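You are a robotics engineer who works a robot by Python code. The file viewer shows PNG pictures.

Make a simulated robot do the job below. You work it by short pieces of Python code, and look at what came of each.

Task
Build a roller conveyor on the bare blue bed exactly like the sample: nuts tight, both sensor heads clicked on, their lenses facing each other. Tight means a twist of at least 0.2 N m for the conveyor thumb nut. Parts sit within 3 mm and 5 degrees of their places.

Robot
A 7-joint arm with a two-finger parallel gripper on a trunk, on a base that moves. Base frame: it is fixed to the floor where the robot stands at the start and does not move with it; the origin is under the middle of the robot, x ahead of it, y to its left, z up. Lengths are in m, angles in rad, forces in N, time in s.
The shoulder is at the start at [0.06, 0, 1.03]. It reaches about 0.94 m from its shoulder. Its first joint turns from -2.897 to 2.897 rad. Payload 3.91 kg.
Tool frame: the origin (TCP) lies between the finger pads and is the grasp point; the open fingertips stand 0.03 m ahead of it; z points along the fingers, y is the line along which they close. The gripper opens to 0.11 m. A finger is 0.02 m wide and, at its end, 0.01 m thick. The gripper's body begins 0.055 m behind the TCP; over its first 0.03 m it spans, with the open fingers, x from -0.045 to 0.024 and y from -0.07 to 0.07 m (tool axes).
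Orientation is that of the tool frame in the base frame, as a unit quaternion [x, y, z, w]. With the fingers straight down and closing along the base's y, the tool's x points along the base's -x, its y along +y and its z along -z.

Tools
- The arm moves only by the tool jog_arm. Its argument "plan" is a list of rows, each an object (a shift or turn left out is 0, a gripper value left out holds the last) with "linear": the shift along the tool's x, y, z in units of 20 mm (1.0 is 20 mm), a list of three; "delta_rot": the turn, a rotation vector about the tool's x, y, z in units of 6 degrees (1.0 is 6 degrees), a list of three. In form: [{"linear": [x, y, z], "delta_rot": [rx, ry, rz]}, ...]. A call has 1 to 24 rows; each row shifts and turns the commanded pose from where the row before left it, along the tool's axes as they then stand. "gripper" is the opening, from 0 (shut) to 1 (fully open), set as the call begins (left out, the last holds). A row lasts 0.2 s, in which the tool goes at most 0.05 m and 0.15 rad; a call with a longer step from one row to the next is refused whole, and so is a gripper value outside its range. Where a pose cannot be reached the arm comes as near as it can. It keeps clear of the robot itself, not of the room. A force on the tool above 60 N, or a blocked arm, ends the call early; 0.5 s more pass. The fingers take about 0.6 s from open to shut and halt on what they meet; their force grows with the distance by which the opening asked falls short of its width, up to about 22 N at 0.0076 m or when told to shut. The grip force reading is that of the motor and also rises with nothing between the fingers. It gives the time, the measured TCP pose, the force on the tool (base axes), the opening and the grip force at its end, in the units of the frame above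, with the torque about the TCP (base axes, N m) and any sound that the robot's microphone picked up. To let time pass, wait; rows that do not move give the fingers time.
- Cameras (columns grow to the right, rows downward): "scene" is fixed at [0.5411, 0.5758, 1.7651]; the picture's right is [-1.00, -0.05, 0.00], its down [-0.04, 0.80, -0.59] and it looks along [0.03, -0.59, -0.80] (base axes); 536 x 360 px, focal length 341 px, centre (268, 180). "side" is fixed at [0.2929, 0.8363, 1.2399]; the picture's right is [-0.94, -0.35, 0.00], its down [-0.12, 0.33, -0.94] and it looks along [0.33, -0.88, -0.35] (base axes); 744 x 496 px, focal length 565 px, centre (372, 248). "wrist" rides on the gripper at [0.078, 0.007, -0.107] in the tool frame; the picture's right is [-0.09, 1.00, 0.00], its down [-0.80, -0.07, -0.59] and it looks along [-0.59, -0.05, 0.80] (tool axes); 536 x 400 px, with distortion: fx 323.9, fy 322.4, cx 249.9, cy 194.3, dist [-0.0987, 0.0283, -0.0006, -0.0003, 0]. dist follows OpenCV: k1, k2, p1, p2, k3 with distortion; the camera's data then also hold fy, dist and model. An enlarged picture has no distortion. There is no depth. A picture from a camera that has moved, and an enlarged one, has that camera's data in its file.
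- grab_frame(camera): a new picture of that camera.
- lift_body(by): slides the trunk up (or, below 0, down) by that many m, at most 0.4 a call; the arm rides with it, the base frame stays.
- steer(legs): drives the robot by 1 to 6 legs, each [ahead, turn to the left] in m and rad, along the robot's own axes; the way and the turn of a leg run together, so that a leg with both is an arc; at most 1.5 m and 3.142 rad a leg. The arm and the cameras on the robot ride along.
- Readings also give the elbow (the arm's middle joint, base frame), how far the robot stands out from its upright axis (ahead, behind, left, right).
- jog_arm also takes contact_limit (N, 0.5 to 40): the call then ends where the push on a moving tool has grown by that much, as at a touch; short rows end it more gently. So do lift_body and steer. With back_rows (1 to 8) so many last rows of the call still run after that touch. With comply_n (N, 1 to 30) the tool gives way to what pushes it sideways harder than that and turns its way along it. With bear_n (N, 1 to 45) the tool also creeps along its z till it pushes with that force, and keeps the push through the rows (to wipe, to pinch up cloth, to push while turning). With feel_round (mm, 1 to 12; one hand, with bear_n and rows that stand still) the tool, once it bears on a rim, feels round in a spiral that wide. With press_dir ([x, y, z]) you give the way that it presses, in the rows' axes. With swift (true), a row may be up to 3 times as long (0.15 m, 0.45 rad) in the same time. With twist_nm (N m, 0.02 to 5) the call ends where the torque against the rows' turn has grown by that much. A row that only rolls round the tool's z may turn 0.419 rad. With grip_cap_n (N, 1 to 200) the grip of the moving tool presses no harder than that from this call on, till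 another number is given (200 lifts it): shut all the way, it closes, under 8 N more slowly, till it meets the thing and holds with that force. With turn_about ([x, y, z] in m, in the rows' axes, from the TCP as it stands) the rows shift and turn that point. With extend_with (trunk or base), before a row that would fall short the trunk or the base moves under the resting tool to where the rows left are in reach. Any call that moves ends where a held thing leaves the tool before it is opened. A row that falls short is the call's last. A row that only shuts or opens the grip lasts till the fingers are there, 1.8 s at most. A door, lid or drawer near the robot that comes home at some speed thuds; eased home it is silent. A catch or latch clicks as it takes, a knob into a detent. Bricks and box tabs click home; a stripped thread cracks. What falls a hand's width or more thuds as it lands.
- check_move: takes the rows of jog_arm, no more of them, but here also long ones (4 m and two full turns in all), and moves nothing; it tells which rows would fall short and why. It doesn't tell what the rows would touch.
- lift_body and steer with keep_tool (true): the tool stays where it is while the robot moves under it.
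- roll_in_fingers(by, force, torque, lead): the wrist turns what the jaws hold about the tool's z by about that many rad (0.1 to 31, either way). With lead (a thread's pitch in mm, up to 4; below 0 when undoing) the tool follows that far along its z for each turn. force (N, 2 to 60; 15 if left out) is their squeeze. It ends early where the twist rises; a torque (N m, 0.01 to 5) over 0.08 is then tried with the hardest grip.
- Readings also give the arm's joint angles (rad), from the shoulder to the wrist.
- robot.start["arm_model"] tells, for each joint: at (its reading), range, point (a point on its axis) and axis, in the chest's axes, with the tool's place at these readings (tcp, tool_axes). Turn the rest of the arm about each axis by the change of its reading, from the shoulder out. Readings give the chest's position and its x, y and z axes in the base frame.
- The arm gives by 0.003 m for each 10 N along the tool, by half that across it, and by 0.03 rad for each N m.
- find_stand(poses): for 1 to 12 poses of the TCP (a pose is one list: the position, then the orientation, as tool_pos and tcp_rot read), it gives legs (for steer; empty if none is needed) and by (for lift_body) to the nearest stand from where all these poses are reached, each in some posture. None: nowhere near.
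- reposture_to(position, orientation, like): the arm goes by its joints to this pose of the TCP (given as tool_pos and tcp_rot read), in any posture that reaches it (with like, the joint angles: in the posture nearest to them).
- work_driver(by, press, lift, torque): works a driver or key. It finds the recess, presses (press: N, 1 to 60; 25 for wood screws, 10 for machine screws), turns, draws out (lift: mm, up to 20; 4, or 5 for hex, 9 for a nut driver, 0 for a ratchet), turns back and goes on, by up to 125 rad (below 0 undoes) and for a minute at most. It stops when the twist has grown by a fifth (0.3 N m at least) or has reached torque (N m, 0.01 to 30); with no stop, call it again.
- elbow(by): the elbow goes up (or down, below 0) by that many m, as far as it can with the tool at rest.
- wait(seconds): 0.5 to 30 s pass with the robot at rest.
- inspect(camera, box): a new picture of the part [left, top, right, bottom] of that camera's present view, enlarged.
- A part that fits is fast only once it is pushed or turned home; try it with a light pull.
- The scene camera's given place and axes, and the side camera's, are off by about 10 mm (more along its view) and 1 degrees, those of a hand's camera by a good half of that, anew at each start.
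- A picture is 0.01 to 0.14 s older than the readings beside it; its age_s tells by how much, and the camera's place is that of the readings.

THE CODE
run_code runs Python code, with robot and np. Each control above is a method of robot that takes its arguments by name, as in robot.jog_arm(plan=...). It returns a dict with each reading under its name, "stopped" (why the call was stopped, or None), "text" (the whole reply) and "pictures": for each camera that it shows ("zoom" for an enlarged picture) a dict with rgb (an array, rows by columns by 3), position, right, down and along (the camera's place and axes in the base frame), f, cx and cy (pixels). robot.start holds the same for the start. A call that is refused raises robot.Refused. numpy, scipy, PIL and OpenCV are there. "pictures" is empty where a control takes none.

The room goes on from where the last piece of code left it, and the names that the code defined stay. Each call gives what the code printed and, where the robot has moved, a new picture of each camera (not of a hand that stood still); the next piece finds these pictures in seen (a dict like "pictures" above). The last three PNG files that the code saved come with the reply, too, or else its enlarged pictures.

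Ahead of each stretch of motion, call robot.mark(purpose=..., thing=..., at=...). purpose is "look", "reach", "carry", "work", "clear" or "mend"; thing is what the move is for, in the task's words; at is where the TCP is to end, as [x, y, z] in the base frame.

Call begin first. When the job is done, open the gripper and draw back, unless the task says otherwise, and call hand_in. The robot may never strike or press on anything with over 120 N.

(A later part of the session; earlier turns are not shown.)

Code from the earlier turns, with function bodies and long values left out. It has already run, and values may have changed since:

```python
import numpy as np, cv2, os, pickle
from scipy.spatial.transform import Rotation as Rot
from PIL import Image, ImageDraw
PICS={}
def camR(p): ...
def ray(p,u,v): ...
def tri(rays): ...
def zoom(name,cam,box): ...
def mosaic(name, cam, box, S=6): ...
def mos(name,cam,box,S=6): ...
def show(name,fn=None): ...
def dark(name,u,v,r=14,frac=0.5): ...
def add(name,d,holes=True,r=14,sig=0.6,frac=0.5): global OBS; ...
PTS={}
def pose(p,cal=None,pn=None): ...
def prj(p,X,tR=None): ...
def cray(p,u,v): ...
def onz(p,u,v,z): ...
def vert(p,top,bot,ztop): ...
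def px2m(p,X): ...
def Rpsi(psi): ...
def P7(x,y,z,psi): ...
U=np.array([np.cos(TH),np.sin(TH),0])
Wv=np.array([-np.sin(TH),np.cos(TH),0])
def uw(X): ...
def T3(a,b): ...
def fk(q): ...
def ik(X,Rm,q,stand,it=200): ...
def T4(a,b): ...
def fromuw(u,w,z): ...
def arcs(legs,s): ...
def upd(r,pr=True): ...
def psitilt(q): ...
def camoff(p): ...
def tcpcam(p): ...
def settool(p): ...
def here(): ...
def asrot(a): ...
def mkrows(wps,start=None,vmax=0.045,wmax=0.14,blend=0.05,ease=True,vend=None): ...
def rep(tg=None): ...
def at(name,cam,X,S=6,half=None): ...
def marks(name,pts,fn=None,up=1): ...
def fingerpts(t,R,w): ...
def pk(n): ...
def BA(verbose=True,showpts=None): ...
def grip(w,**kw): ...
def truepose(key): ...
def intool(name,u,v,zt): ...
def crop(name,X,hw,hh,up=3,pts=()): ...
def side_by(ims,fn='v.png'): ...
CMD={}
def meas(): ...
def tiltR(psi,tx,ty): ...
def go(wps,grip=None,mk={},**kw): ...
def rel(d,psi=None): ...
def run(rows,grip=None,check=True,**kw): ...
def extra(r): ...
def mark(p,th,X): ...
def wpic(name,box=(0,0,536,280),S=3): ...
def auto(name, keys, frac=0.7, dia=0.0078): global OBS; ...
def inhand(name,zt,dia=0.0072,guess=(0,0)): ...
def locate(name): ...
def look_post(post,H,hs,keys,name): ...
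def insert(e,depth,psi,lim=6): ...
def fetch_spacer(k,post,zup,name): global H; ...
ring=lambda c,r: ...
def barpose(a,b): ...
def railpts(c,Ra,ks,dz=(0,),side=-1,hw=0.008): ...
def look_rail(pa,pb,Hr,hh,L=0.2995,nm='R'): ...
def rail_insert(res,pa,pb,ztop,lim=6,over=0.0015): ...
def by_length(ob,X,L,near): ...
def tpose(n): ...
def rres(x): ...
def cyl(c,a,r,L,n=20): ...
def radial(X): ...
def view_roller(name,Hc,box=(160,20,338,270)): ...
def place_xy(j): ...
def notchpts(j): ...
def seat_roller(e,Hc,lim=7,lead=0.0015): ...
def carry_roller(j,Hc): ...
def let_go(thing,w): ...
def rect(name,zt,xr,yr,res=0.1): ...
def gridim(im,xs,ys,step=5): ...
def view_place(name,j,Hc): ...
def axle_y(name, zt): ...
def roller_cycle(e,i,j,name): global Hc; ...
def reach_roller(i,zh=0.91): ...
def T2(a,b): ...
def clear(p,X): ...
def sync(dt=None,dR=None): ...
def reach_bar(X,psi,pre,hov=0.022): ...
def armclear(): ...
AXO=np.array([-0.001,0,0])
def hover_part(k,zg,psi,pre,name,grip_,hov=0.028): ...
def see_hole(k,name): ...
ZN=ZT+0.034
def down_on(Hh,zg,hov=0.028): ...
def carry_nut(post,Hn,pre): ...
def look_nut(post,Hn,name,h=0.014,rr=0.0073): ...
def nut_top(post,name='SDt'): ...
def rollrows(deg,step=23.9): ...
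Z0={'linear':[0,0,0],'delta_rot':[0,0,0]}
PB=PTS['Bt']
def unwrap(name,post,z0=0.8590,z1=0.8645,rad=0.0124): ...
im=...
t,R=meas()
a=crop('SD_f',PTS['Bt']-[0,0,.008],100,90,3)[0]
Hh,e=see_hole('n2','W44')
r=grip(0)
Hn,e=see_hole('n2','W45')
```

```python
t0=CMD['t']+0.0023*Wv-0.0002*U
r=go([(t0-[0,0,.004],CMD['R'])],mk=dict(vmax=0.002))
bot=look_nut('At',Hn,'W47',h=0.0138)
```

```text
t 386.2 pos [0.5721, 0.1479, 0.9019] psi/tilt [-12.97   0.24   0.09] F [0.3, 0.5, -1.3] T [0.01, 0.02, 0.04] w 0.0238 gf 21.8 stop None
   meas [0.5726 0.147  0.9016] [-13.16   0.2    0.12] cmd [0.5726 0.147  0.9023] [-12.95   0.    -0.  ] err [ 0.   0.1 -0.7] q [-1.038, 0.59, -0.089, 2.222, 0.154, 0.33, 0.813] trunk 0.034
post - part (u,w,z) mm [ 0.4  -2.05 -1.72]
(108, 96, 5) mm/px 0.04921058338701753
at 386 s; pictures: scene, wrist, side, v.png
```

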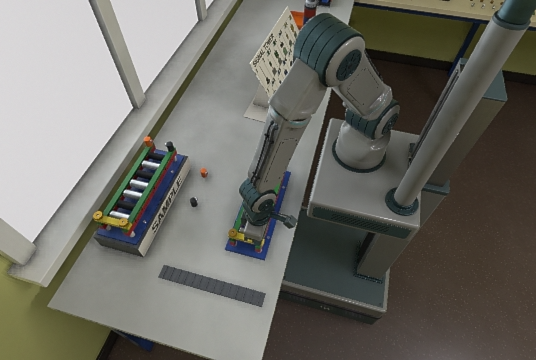

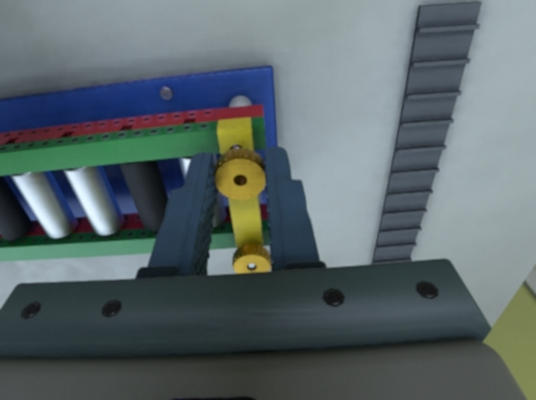

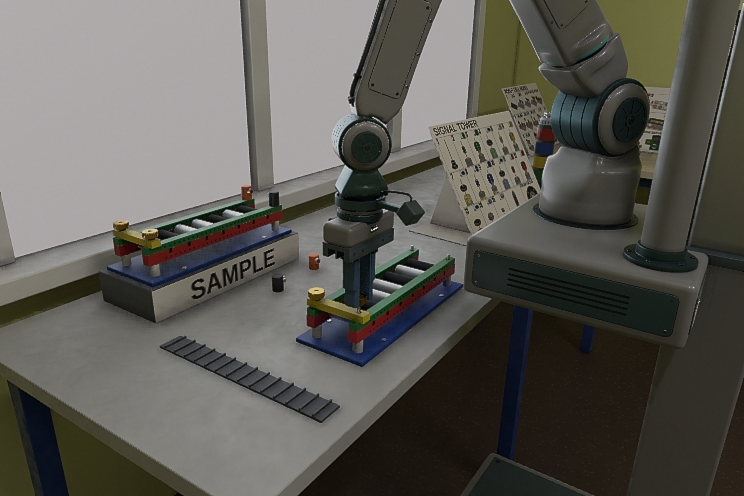

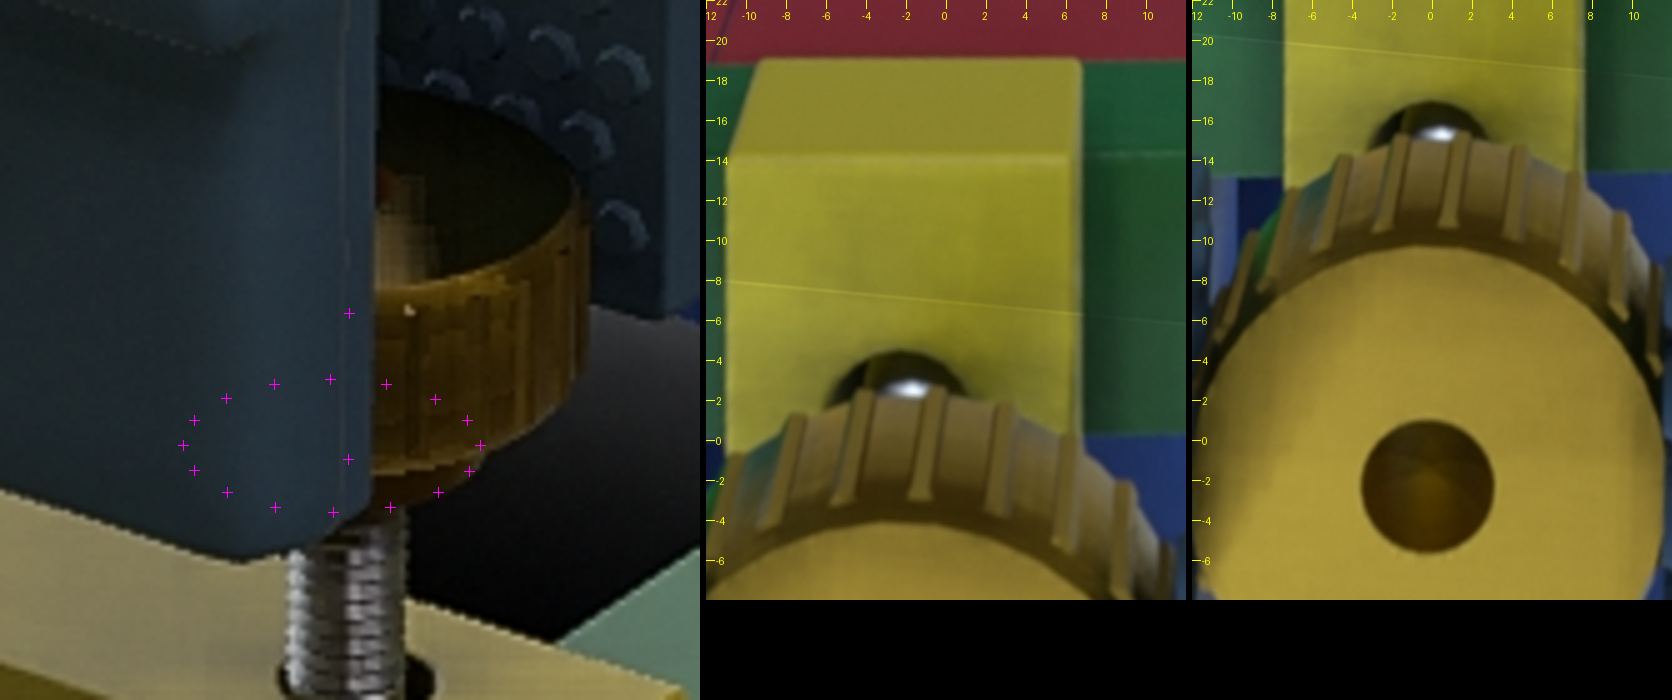

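```python
t0=CMD['t']-0.0007*Wv+0.0003*U
r=go([(t0,CMD['R'])],mk=dict(vmax=0.002))
t,R=meas(); b=t+R.apply(Hn+[0,0,.0138]); q=wpic('W48',box=(183,90,317,240),S=4)
A,xs,ys=rect('W48',t[2]-0.8523,(14,6),(-14,14),res=0.05); f=A.astype(float); yel=(f[...,0]>110)&(f[...,1]>110)&(f[...,2]<0.6*f[...,0])
i=int(np.argmin(abs(xs-9))); j=np.where(yel[i])[0]; yc=(ys[j.min()]+ys[j.max()])/2; print('bar centre y',yc,'width',ys[j.max()]-ys[j.min()],'=> post y about',yc+0.6, 'model',uw(PTS['At']-b)*1000)
if abs(yc+0.8)<1.2:
    r=go([(CMD['t']-[0,0,.012],CMD['R'])],mk=dict(vmax=0.003),contact_limit=4); print('nut bottom z',meas()[0][2]-Hn[2]-0.0132)
at('SDt','side',PTS['At'],half=(30,25)); show('SDt')
```

```text
t 386.7 pos [0.573, 0.1468, 0.9015] psi/tilt [-12.97   0.24   0.09] F [-0.5, 0.2, -0.5] T [0.01, 0.0, 0.01] w 0.0238 gf 22.0 stop None
   meas [0.5735 0.1455 0.9009] [-13.17   0.16   0.17] cmd [0.5727 0.1462 0.9023] [-12.95   0.    -0.  ] err [ 0.7 -0.7 -1.3] q [-1.035, 0.592, -0.089, 2.224, 0.154, 0.328, 0.812] trunk 0.034
bar centre y -1.5999999999998238 width 18.000000000000256 => post y about -0.9999999999998238 model [-0.7501 -0.816  -1.1071]
t 388.6 pos [0.5726, 0.1471, 0.8932] psi/tilt [-13.1    0.1   -0.13] F [-1.1, -3.3, 0.7] T [-0.06, -0.01, 0.02] w 0.0238 gf 22.5 stop stopped in row 7: the force on the tool changed by as much as was asked; the commanded pose now lies on the row's line, as far along as the tool got
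   meas [0.5723 0.1461 0.892 ] [-13.25   0.04  -0.12] cmd [0.5727 0.1462 0.892 ] [-12.95   0.    -0.  ] err [-0.4 -0.1  0. ] q [-1.037, 0.616, -0.087, 2.22, 0.155, 0.312, 0.813] trunk 0.034
nut bottom z 0.8575718735926888
at 389 s; pictures: scene, wrist, side, SDt.png
```

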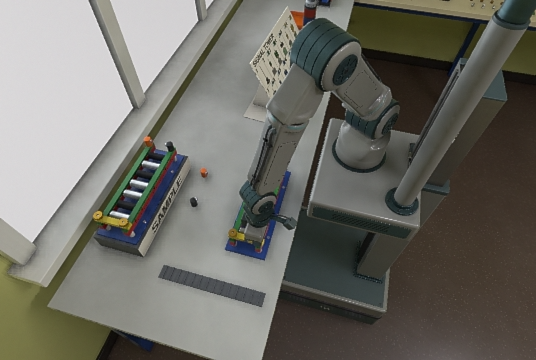

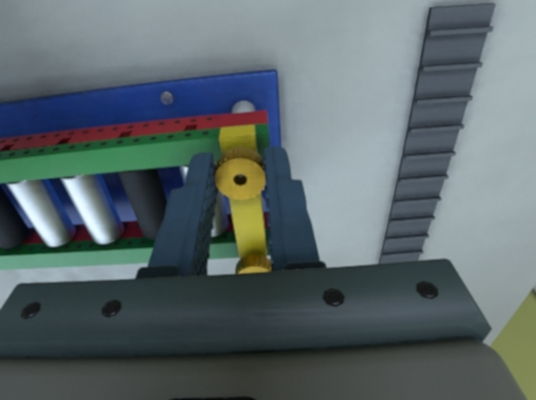

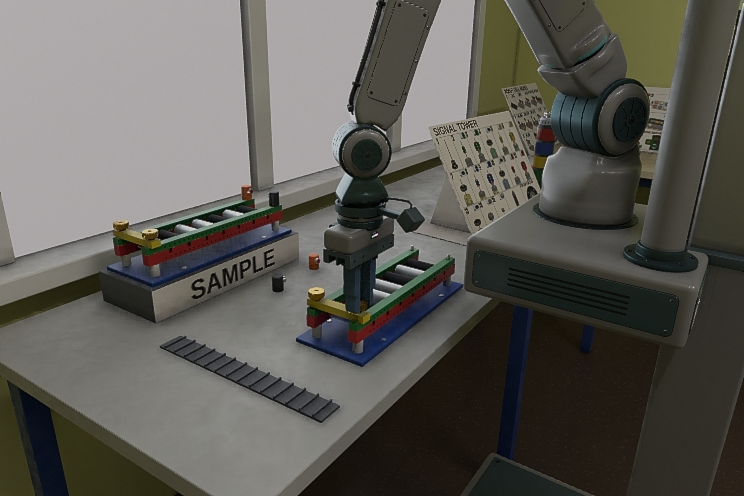

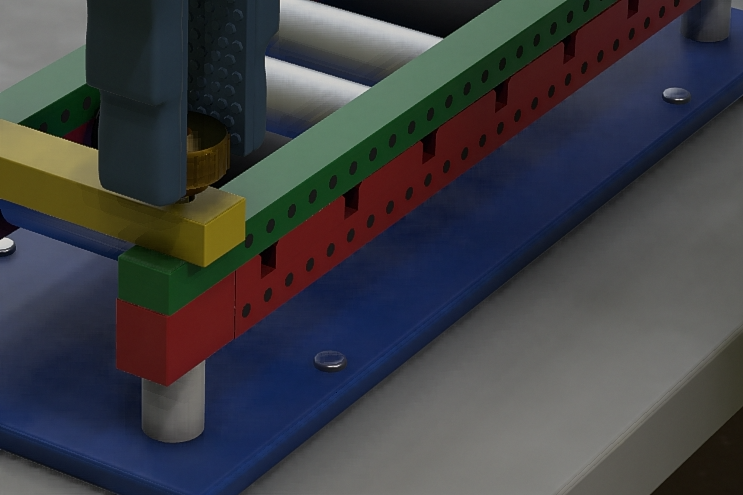

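```python
mark('work','thumb nut',CMD['t']-[0,0,.0045])
r=upd(robot.roll_in_fingers(by=14.7,force=15,torque=0.21,lead=1.0)); extra(r); print(r['joint angles'],meas()[0])
at('SDu','side',PTS['At'],half=(30,25))
if not r['stopped']:
    r=upd(robot.roll_in_fingers(by=13.5,force=15,torque=0.21,lead=1.0)); extra(r); print(r['joint angles'],meas()[0])
at('SDv','side',PTS['At'],half=(30,25))
side_by([crop(n,PTS['At'],70,70,4)[0] for n in('SDt','SDu','SDv')])
```

```text
t 433.0 pos [0.574, 0.1459, 0.8895] psi/tilt [-135.44   -0.38   -0.28] F [-0.4, -0.7, -0.3] T [0.0, 0.04, 0.05] w 0.0379 gf 0.0 stop None
   >> mean force: [-0.02, -0.2, 0.16]
   >> fingers rolled: 14.696
   >> strokes: 6
[-1.433, 0.71, -0.56, 2.21, 0.883, 0.468, 2.286] [0.5734 0.1454 0.8892]
t 485.7 pos [0.5732, 0.1457, 0.8889] psi/tilt [-9.29 -0.04 -0.46] F [-0.4, -0.2, -0.3] T [0.01, 0.03, 0.0] w 0.0378 gf 0.1 stop None
   >> mean force: [0.03, 0.14, -0.05]
   >> fingers rolled: 13.509
   >> strokes: 6
[-1.012, 0.627, -0.063, 2.213, 0.105, 0.309, 0.792] [0.574  0.1455 0.8885]
at 486 s; pictures: scene, wrist, side, v.png
```

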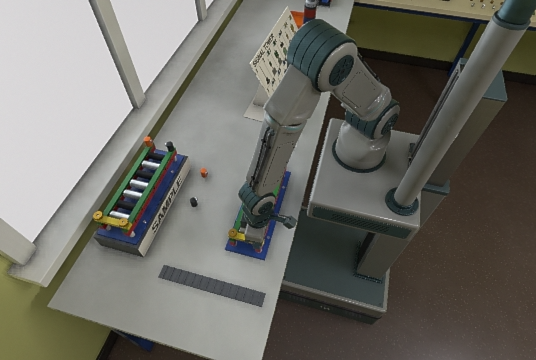

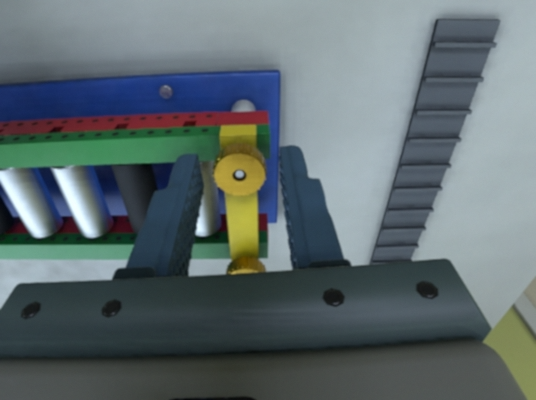

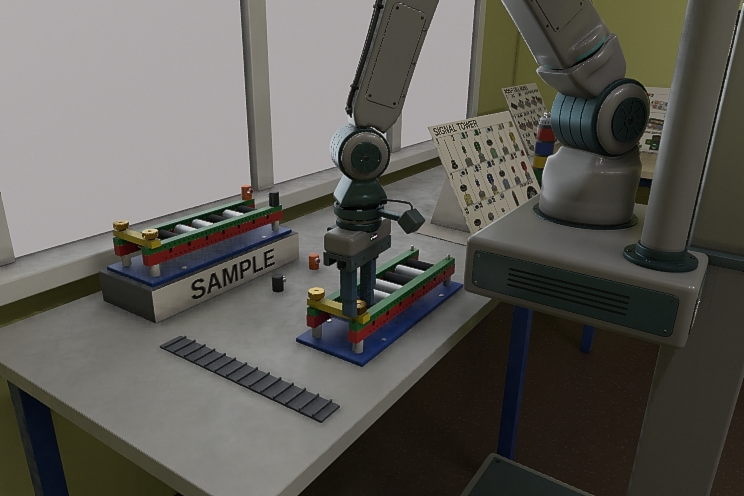

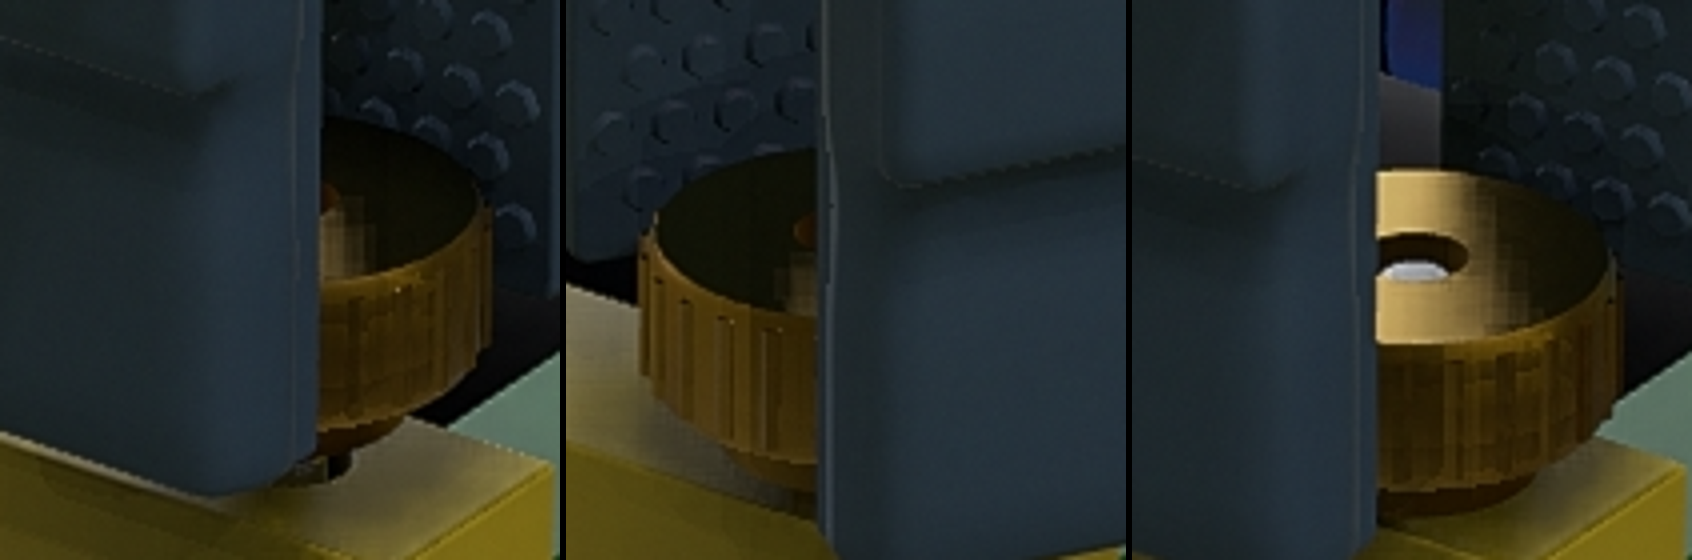

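```python
def ztop(name,post,inf,u,v):
    t,d=cray(name,inf[0]+u/inf[2],inf[1]+v/inf[2]); s=((PTS[post]-t)[:2]@d[:2])/(d[:2]@d[:2]); return (t+s*d)[2]
print('A',ztop('SDv','At',crop('SDv',PTS['At'],70,70,4)[1],284,256),'B',ztop('SD_f','Bt',crop('SD_f',PTS['Bt']-[0,0,.008],100,90,3)[1],297,171))
r=grip(0)
for i in range(4):
    r=upd(robot.jog_arm(plan=[{'delta_rot':[0,0,0.25]}])); extra(r)
```

```text
A 0.866476028172297 B 0.8665194045198918
t 486.3 pos [0.5732, 0.1456, 0.8892] psi/tilt [-9.29 -0.04 -0.46] F [-0.4, 2.0, -0.2] T [-0.02, -0.02, 0.0] w 0.0238 gf 21.8 stop None
   >> mean force: [-0.19, 0.84, -0.19]
t 487.0 pos [0.573, 0.1456, 0.8892] psi/tilt [-10.44   0.2   -0.36] F [2.4, -0.6, 0.9] T [0.0, -0.03, 0.12] w 0.0238 gf 21.9 stop None
t 487.5 pos [0.5727, 0.1456, 0.8892] psi/tilt [-11.82   0.1   -0.13] F [1.2, 1.5, -0.4] T [0.03, -0.02, 0.18] w 0.0238 gf 21.6 stop None
t 487.9 pos [0.573, 0.1459, 0.8883] psi/tilt [-13.44   0.21  -0.14] F [0.9, 2.1, 0.9] T [0.05, 0.0, 0.2] w 0.0238 gf 21.9 stop None
t 488.4 pos [0.5731, 0.1459, 0.8882] psi/tilt [-15.29   0.07  -0.36] F [0.2, 1.7, -0.5] T [0.21, 0.0, 0.19] w 0.0233 gf 21.9 stop None
at 488 s; pictures: scene, wrist, side
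```

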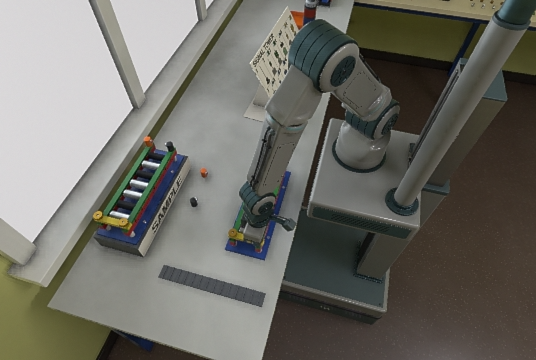

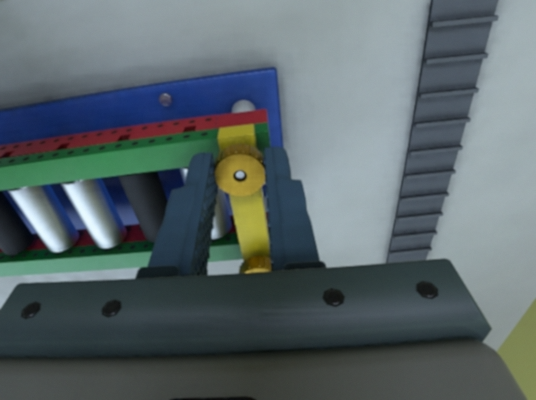

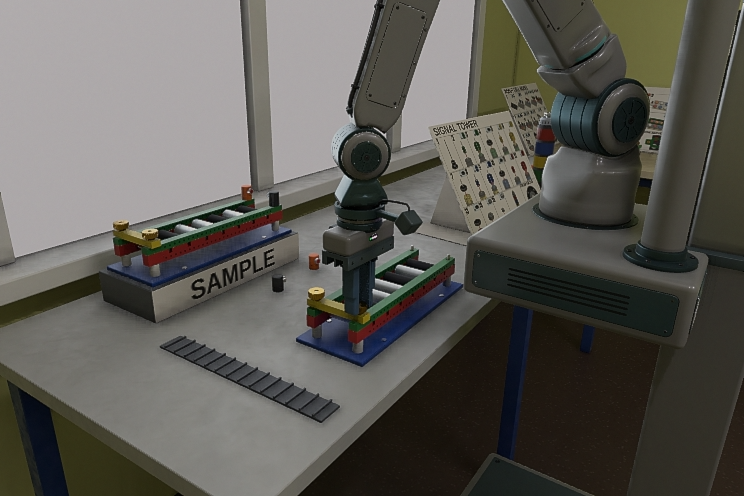

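```python
grip(0.033); sync(); t,R=meas(); CMD['R']=Rot.from_rotvec(0.5*(R*CMD['R'].inv()).as_rotvec())*CMD['R']
PA=PTS['At']; NT=0.8665
mark('work','thumb nut',[PA[0],PA[1],NT+0.03])
go([(CMD['t']*[1,1,0]+[0,0,NT+0.0365],-13)],mk=dict(vmax=0.01))
q=wpic('W49',box=(183,110,317,210),S=4); t,R=meas()
A,xs,ys=rect('W49',t[2]-NT,(18,-18),(-18,18),res=0.06); side_by([gridim(A,np.round(xs,2),np.round(ys,2),3)])
at('SA_a','side',PA,half=(30,25))
```

```text
t 488.9 pos [0.5728, 0.1444, 0.888] psi/tilt [-15.4    0.18  -0.37] F [0.2, 0.2, -0.2] T [-0.01, 0.01, 0.01] w 0.0326 gf 0.0 stop None
   >> mean force: [-0.38, 0.99, -0.12]
sync [0.5736 0.1433 0.8884] [-15.44   0.13  -0.35]
t 490.0 pos [0.5734, 0.1455, 0.9041] psi/tilt [-13.1    0.19  -0.37] F [0.7, 0.8, 0.7] T [0.02, 0.01, -0.02] w 0.0326 gf 0.0 stop None
   meas [0.5744 0.1454 0.9035] [-13.17   0.19  -0.33] cmd [0.5736 0.1433 0.903 ] [-13.  -0.  -0.] err [0.7 2.2 0.5] q [-1.035, 0.586, -0.087, 2.22, 0.126, 0.34, 0.838] trunk 0.034
at 490 s; pictures: scene, wrist, side, v.png
```

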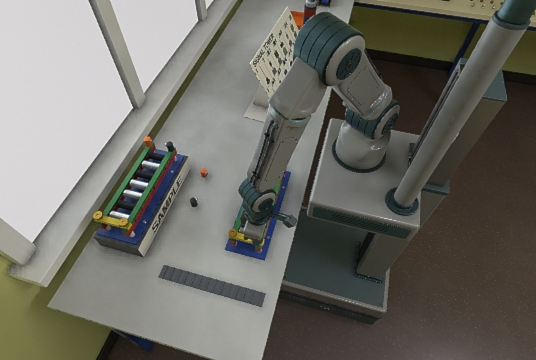

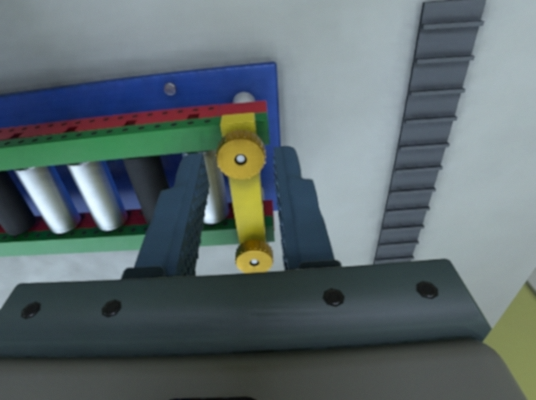

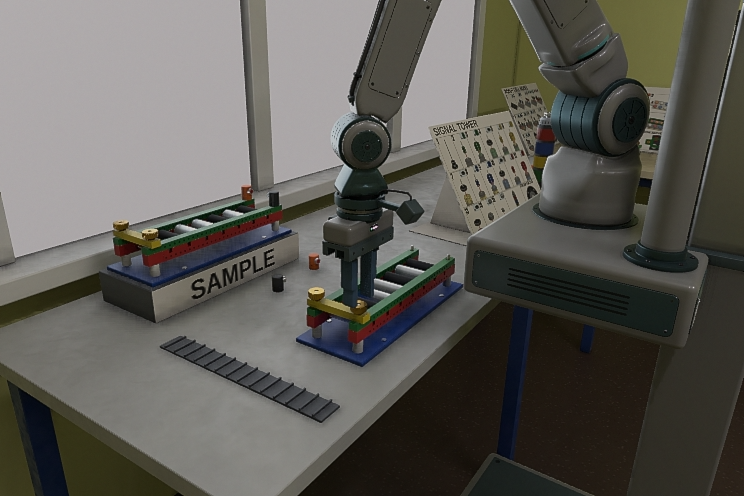

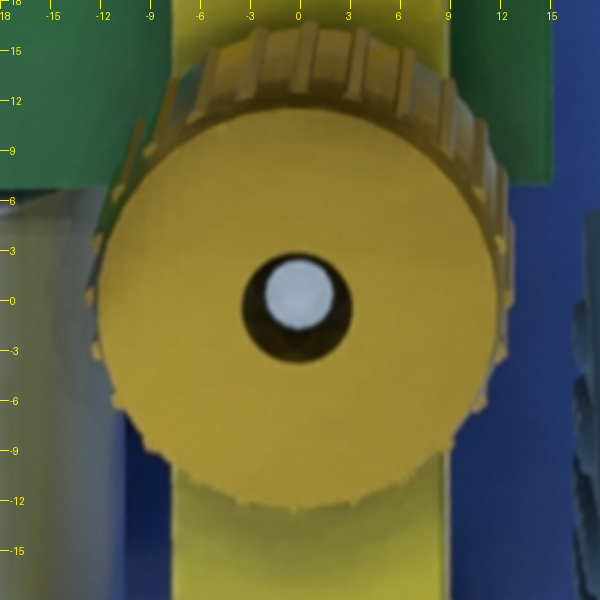

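```python
print(CMD, meas())
```

```text
{'t': array([0.5736, 0.1433, 0.903 ]), 'R': Rotation.from_matrix(array([[-0.9744,  0.225 , -0.    ],
                            [ 0.225 ,  0.9744, -0.    ],
                            [ 0.    , -0.    , -1.    ]]))} (array([0.5744, 0.1454, 0.9035]), Rotation.from_matrix(array([[-0.9737,  0.2279,  0.0034],
                            [ 0.2279,  0.9737, -0.0057],
                            [-0.0046, -0.0048, -1.    ]])))
at 490 s; pictures: none, as the robot has not moved
```

```python
mark('work','thumb nut',[0.5744,0.1454,0.8955])
r=run([Z0,Z0,{'linear':[0,0,0.1],'delta_rot':[0,0,0]},{'linear':[0,0,0.1],'delta_rot':[0,0,0]},{'linear':[0,0,0.08],'delta_rot':[0,0,0]}],grip=0.016,contact_limit=8)
q=wpic('WA_p',box=(150,60,350,260),S=4)
at('SA_p','side',PTS['At']+[0,0,.01],half=(40,30))
side_by([Image.fromarray(PICS['WA_p']['rgb']),Image.fromarray(PICS['SA_p']['rgb'])])
```

```text
t 491.7 pos [0.5737, 0.1461, 0.8977] psi/tilt [-13.1    0.19  -0.37] F [0.6, 0.0, 0.1] T [0.02, 0.02, -0.01] w 0.0152 gf 0.1 stop None
   meas [0.5741 0.1446 0.8978] [-13.2    0.16  -0.34] cmd [0.5736 0.1433 0.8974] [-13.  -0.  -0.] err [0.5 1.4 0.4] q [-1.03, 0.6, -0.086, 2.22, 0.127, 0.328, 0.836] trunk 0.034
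at 492 s; pictures: scene, wrist, side, v.png
```

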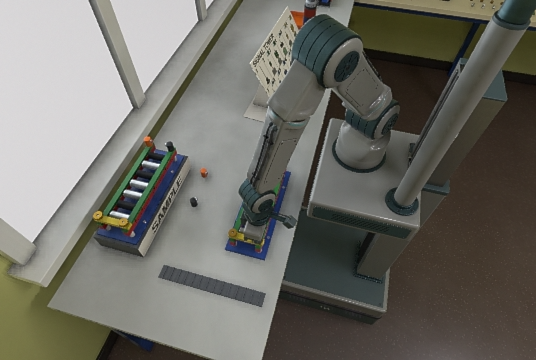

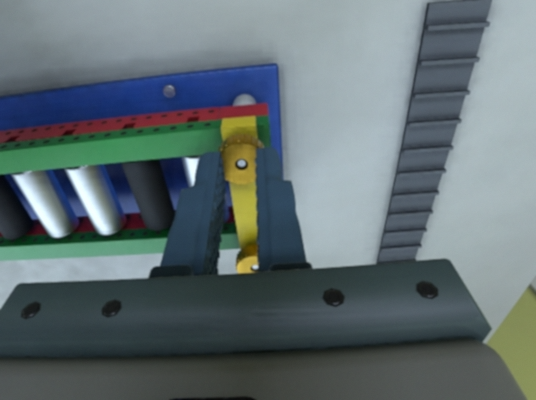

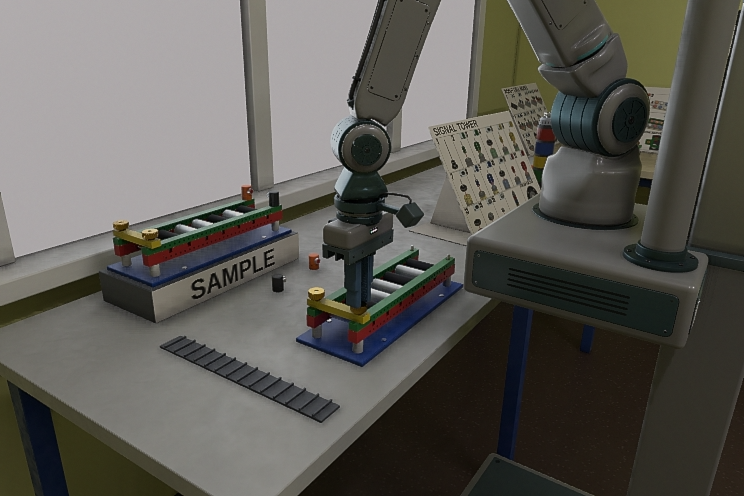

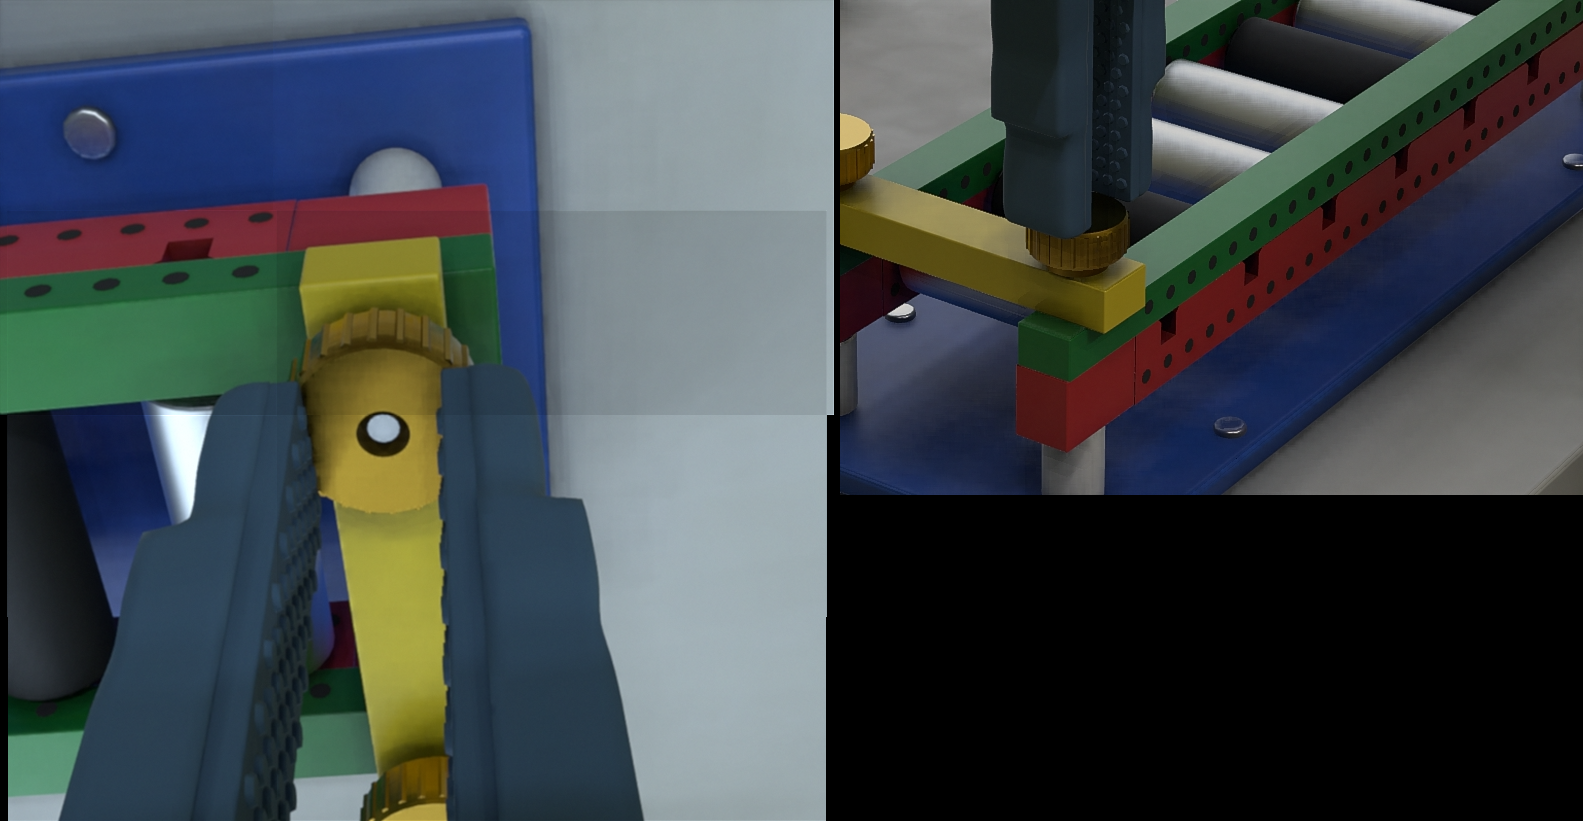

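```python
r=run([Z0]*6,bear_n=45)
q=wpic('WA_q',box=(150,60,350,260),S=4)
at('SA_q','side',PTS['At']+[0,0,.01],half=(40,30))
side_by([Image.fromarray(PICS['WA_q']['rgb']),Image.fromarray(PICS['SA_q']['rgb'])])
```

```text
t 493.1 pos [0.5736, 0.1447, 0.8974] psi/tilt [-13.1    0.34  -0.04] F [-2.4, -3.8, 44.2] T [0.02, 0.13, 0.01] w 0.0154 gf 0.0 stop None
   >> mean force: [-2.04, -2.36, 32.05]
   meas [0.5747 0.1446 0.8968] [-13.17   0.35   0.03] cmd [0.5747 0.1446 0.8968] [-13.17   0.35   0.03] err [0. 0. 0.] q [-1.025, 0.607, -0.079, 2.215, 0.129, 0.321, 0.831] trunk 0.034
at 493 s; pictures: scene, wrist, side, v.png
```

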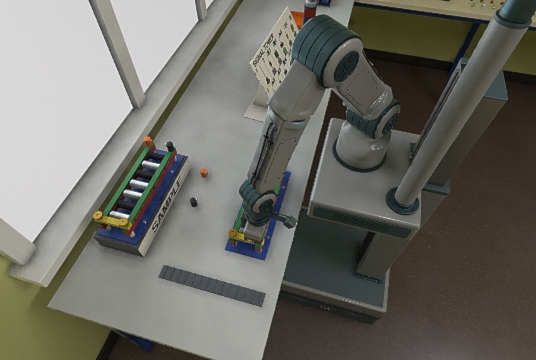

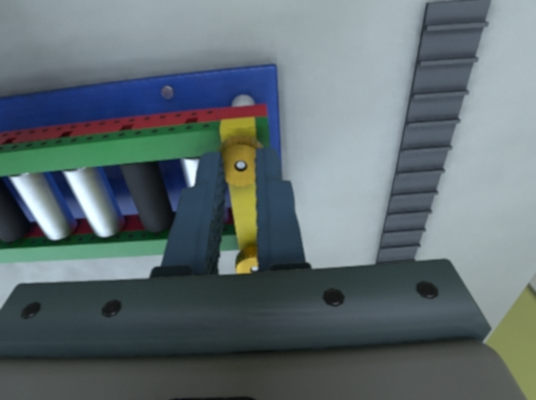

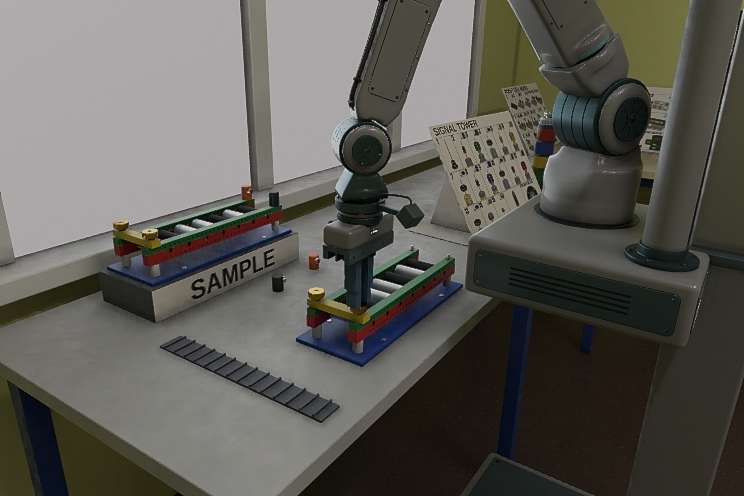

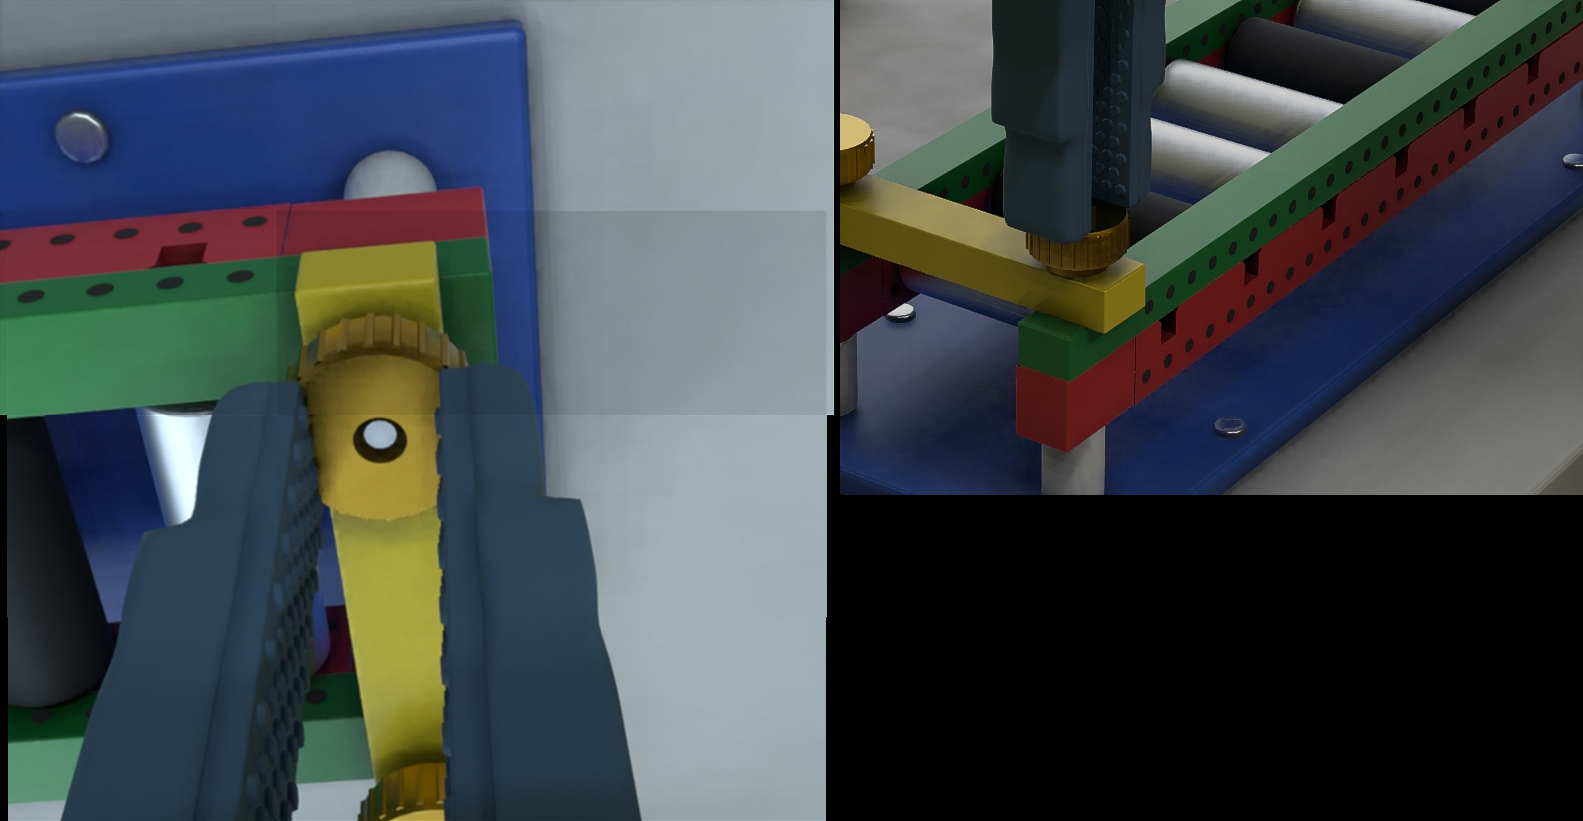

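```python
def tw(rot,dz=0.0):
    r=upd(robot.jog_arm(plan=[{'linear':[0,0,dz/0.02],'delta_rot':[0,0,rot]}])); extra(r); return r
r=tw(0.2,0.0024)
for i in range(3):
    if r['stopped'] or r['gripper_width']>0.0165: break
    r=tw(0.18)
    if r['torque'][2]>0.26: break
q=wpic('WA_r',box=(150,60,350,260),S=4)
at('SA_r','side',PTS['At']+[0,0,.01],half=(40,30))
side_by([Image.fromarray(PICS['WA_r']['rgb']),Image.fromarray(PICS['SA_r']['rgb'])])
```

```text
t 493.8 pos [0.5736, 0.1446, 0.8974] psi/tilt [-13.67   0.35   0.07] F [-1.6, -2.2, 49.6] T [-0.07, 0.17, 0.21] w 0.0154 gf 0.0 stop None
t 494.1 pos [0.5737, 0.1446, 0.8974] psi/tilt [-14.48   0.11  -0.01] F [-3.2, -2.9, 47.4] T [0.01, 0.09, 0.34] w 0.0154 gf 0.0 stop None
at 494 s; pictures: scene, wrist, side, v.png
```

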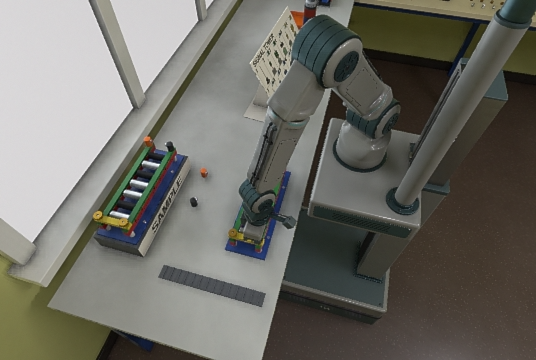

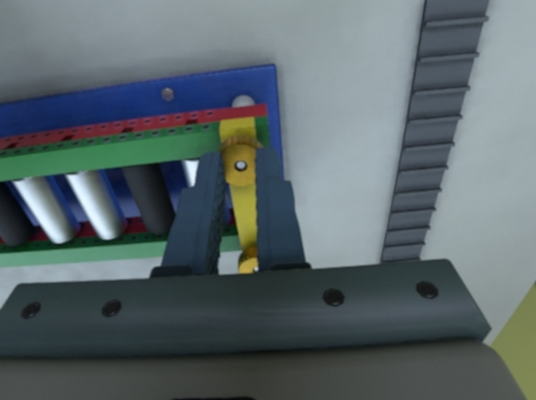

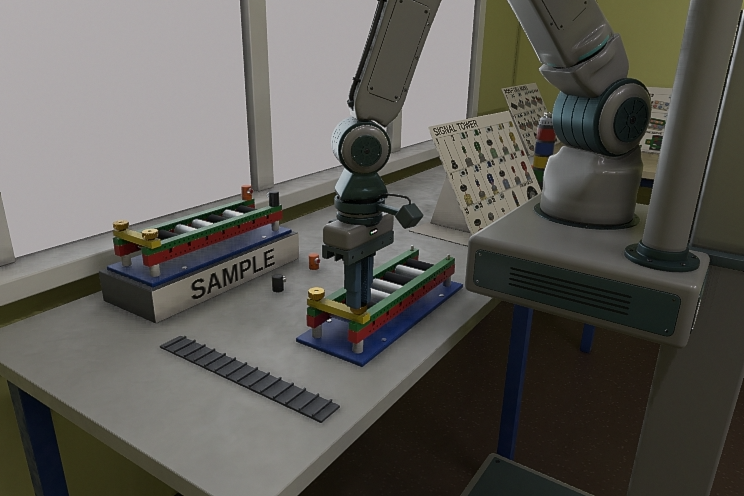

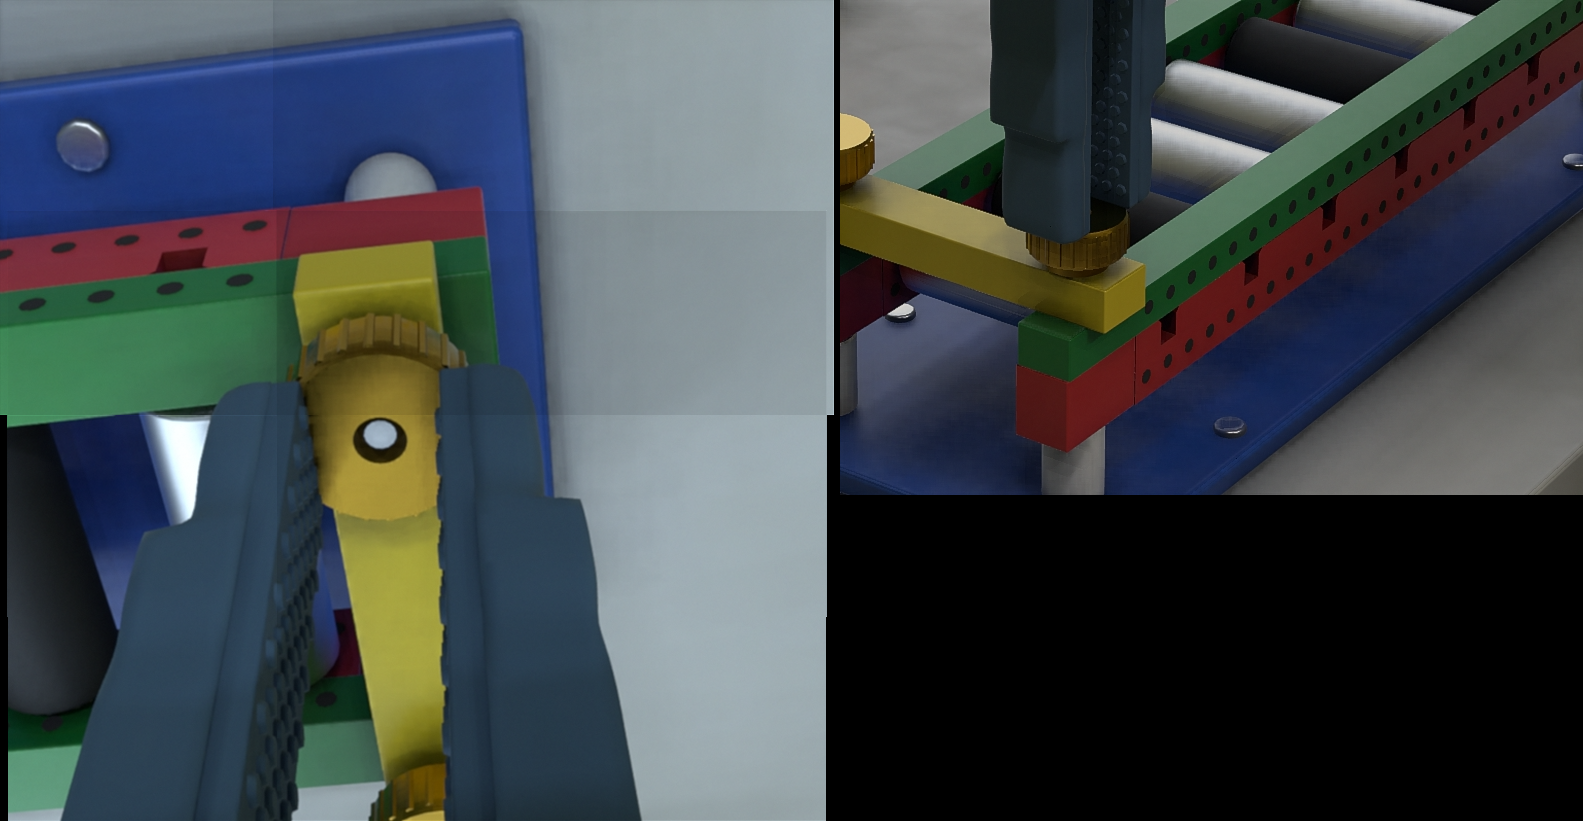

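```python
def ribshift(n1,n2,post,z0=0.8590,z1=0.8635):
    a=unwrap(n1,post,z0,z1).astype(float).mean((0,2)); b=unwrap(n2,post,z0,z1).astype(float).mean((0,2))
    from scipy.ndimage import gaussian_filter1d as g
    a=a-g(a,80); b=b-g(b,80); sh=np.arange(-75,76); c=[np.corrcoef(a[200:-200],np.roll(b,-s)[200:-200])[0,1] for s in sh]
    return sh[int(np.argmax(c))]*0.1,max(c)
for p in [('SA_a','SA_p'),('SA_p','SA_q'),('SA_q','SA_r'),('SA_a','SA_r')]: print(p,ribshift(*p,'At'))
names=['SD_a','SD_b','SD_c','SD_d','SD_e','SD_f']
for a,b in zip(names[:-1],names[1:]):
    try: print(a,b,ribshift(a,b,'Bt'))
    except Exception as e: print(e)
im=np.vstack([cv2.resize(unwrap(n,'At'),(1200,72)) for n in ['SA_a','SA_p','SA_q','SA_r']]+[cv2.resize(unwrap(n,'Bt'),(1200,72)) for n in names])
Image.fromarray(im).save('v.png')
```

```text
('SA_a', 'SA_p') (np.float64(0.0), np.float64(0.9758284789815301))
('SA_p', 'SA_q') (np.float64(0.0), np.float64(0.9953730484132614))
('SA_q', 'SA_r') (np.float64(-0.9), np.float64(0.7977895655680305))
('SA_a', 'SA_r') (np.float64(-0.9), np.float64(0.8093993095949505))
SD_a SD_b (np.float64(0.0), np.float64(0.9842635446389253))
SD_b SD_c (np.float64(-0.7000000000000001), np.float64(0.9097789884424765))
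SD_c SD_d (np.float64(-0.6000000000000001), np.float64(0.9304869567285508))
SD_d SD_e (np.float64(-0.2), np.float64(0.9666265759188476))
SD_e SD_f (np.float64(0.0), np.float64(0.9979152142194594))
at 494 s; pictures: v.png
```

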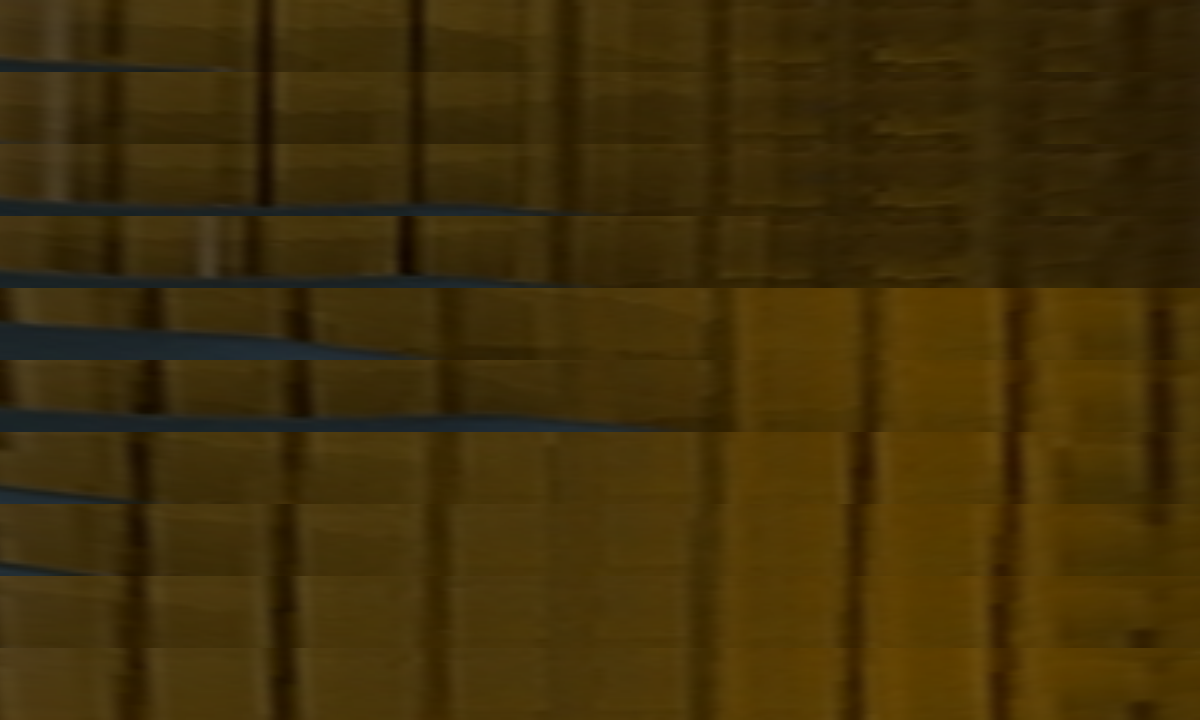

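```python
r=upd(robot.wait(seconds=1.0)); extra(r)
seen['side']=robot.grab_frame(camera='side')['pictures']['side']
at('SA_s','side',PTS['At']+[0,0,.01],half=(40,30))
print(ribshift('SA_r','SA_s','At'),ribshift('SA_a','SA_s','At'))
```

```text
t 495.1 pos [0.5737, 0.1446, 0.8973] psi/tilt [-14.59   0.13   0.1 ] F [-2.7, -2.2, 48.1] T [0.01, 0.13, 0.28] w 0.0154 gf 0.0 stop None
   >> mean force: [-3.13, -2.29, 47.78]
(np.float64(-0.7000000000000001), np.float64(0.8292547844937016)) (np.float64(-1.5), np.float64(0.9113710664628619))
at 495 s; pictures: scene, wrist, side, 959_zoom.png
```

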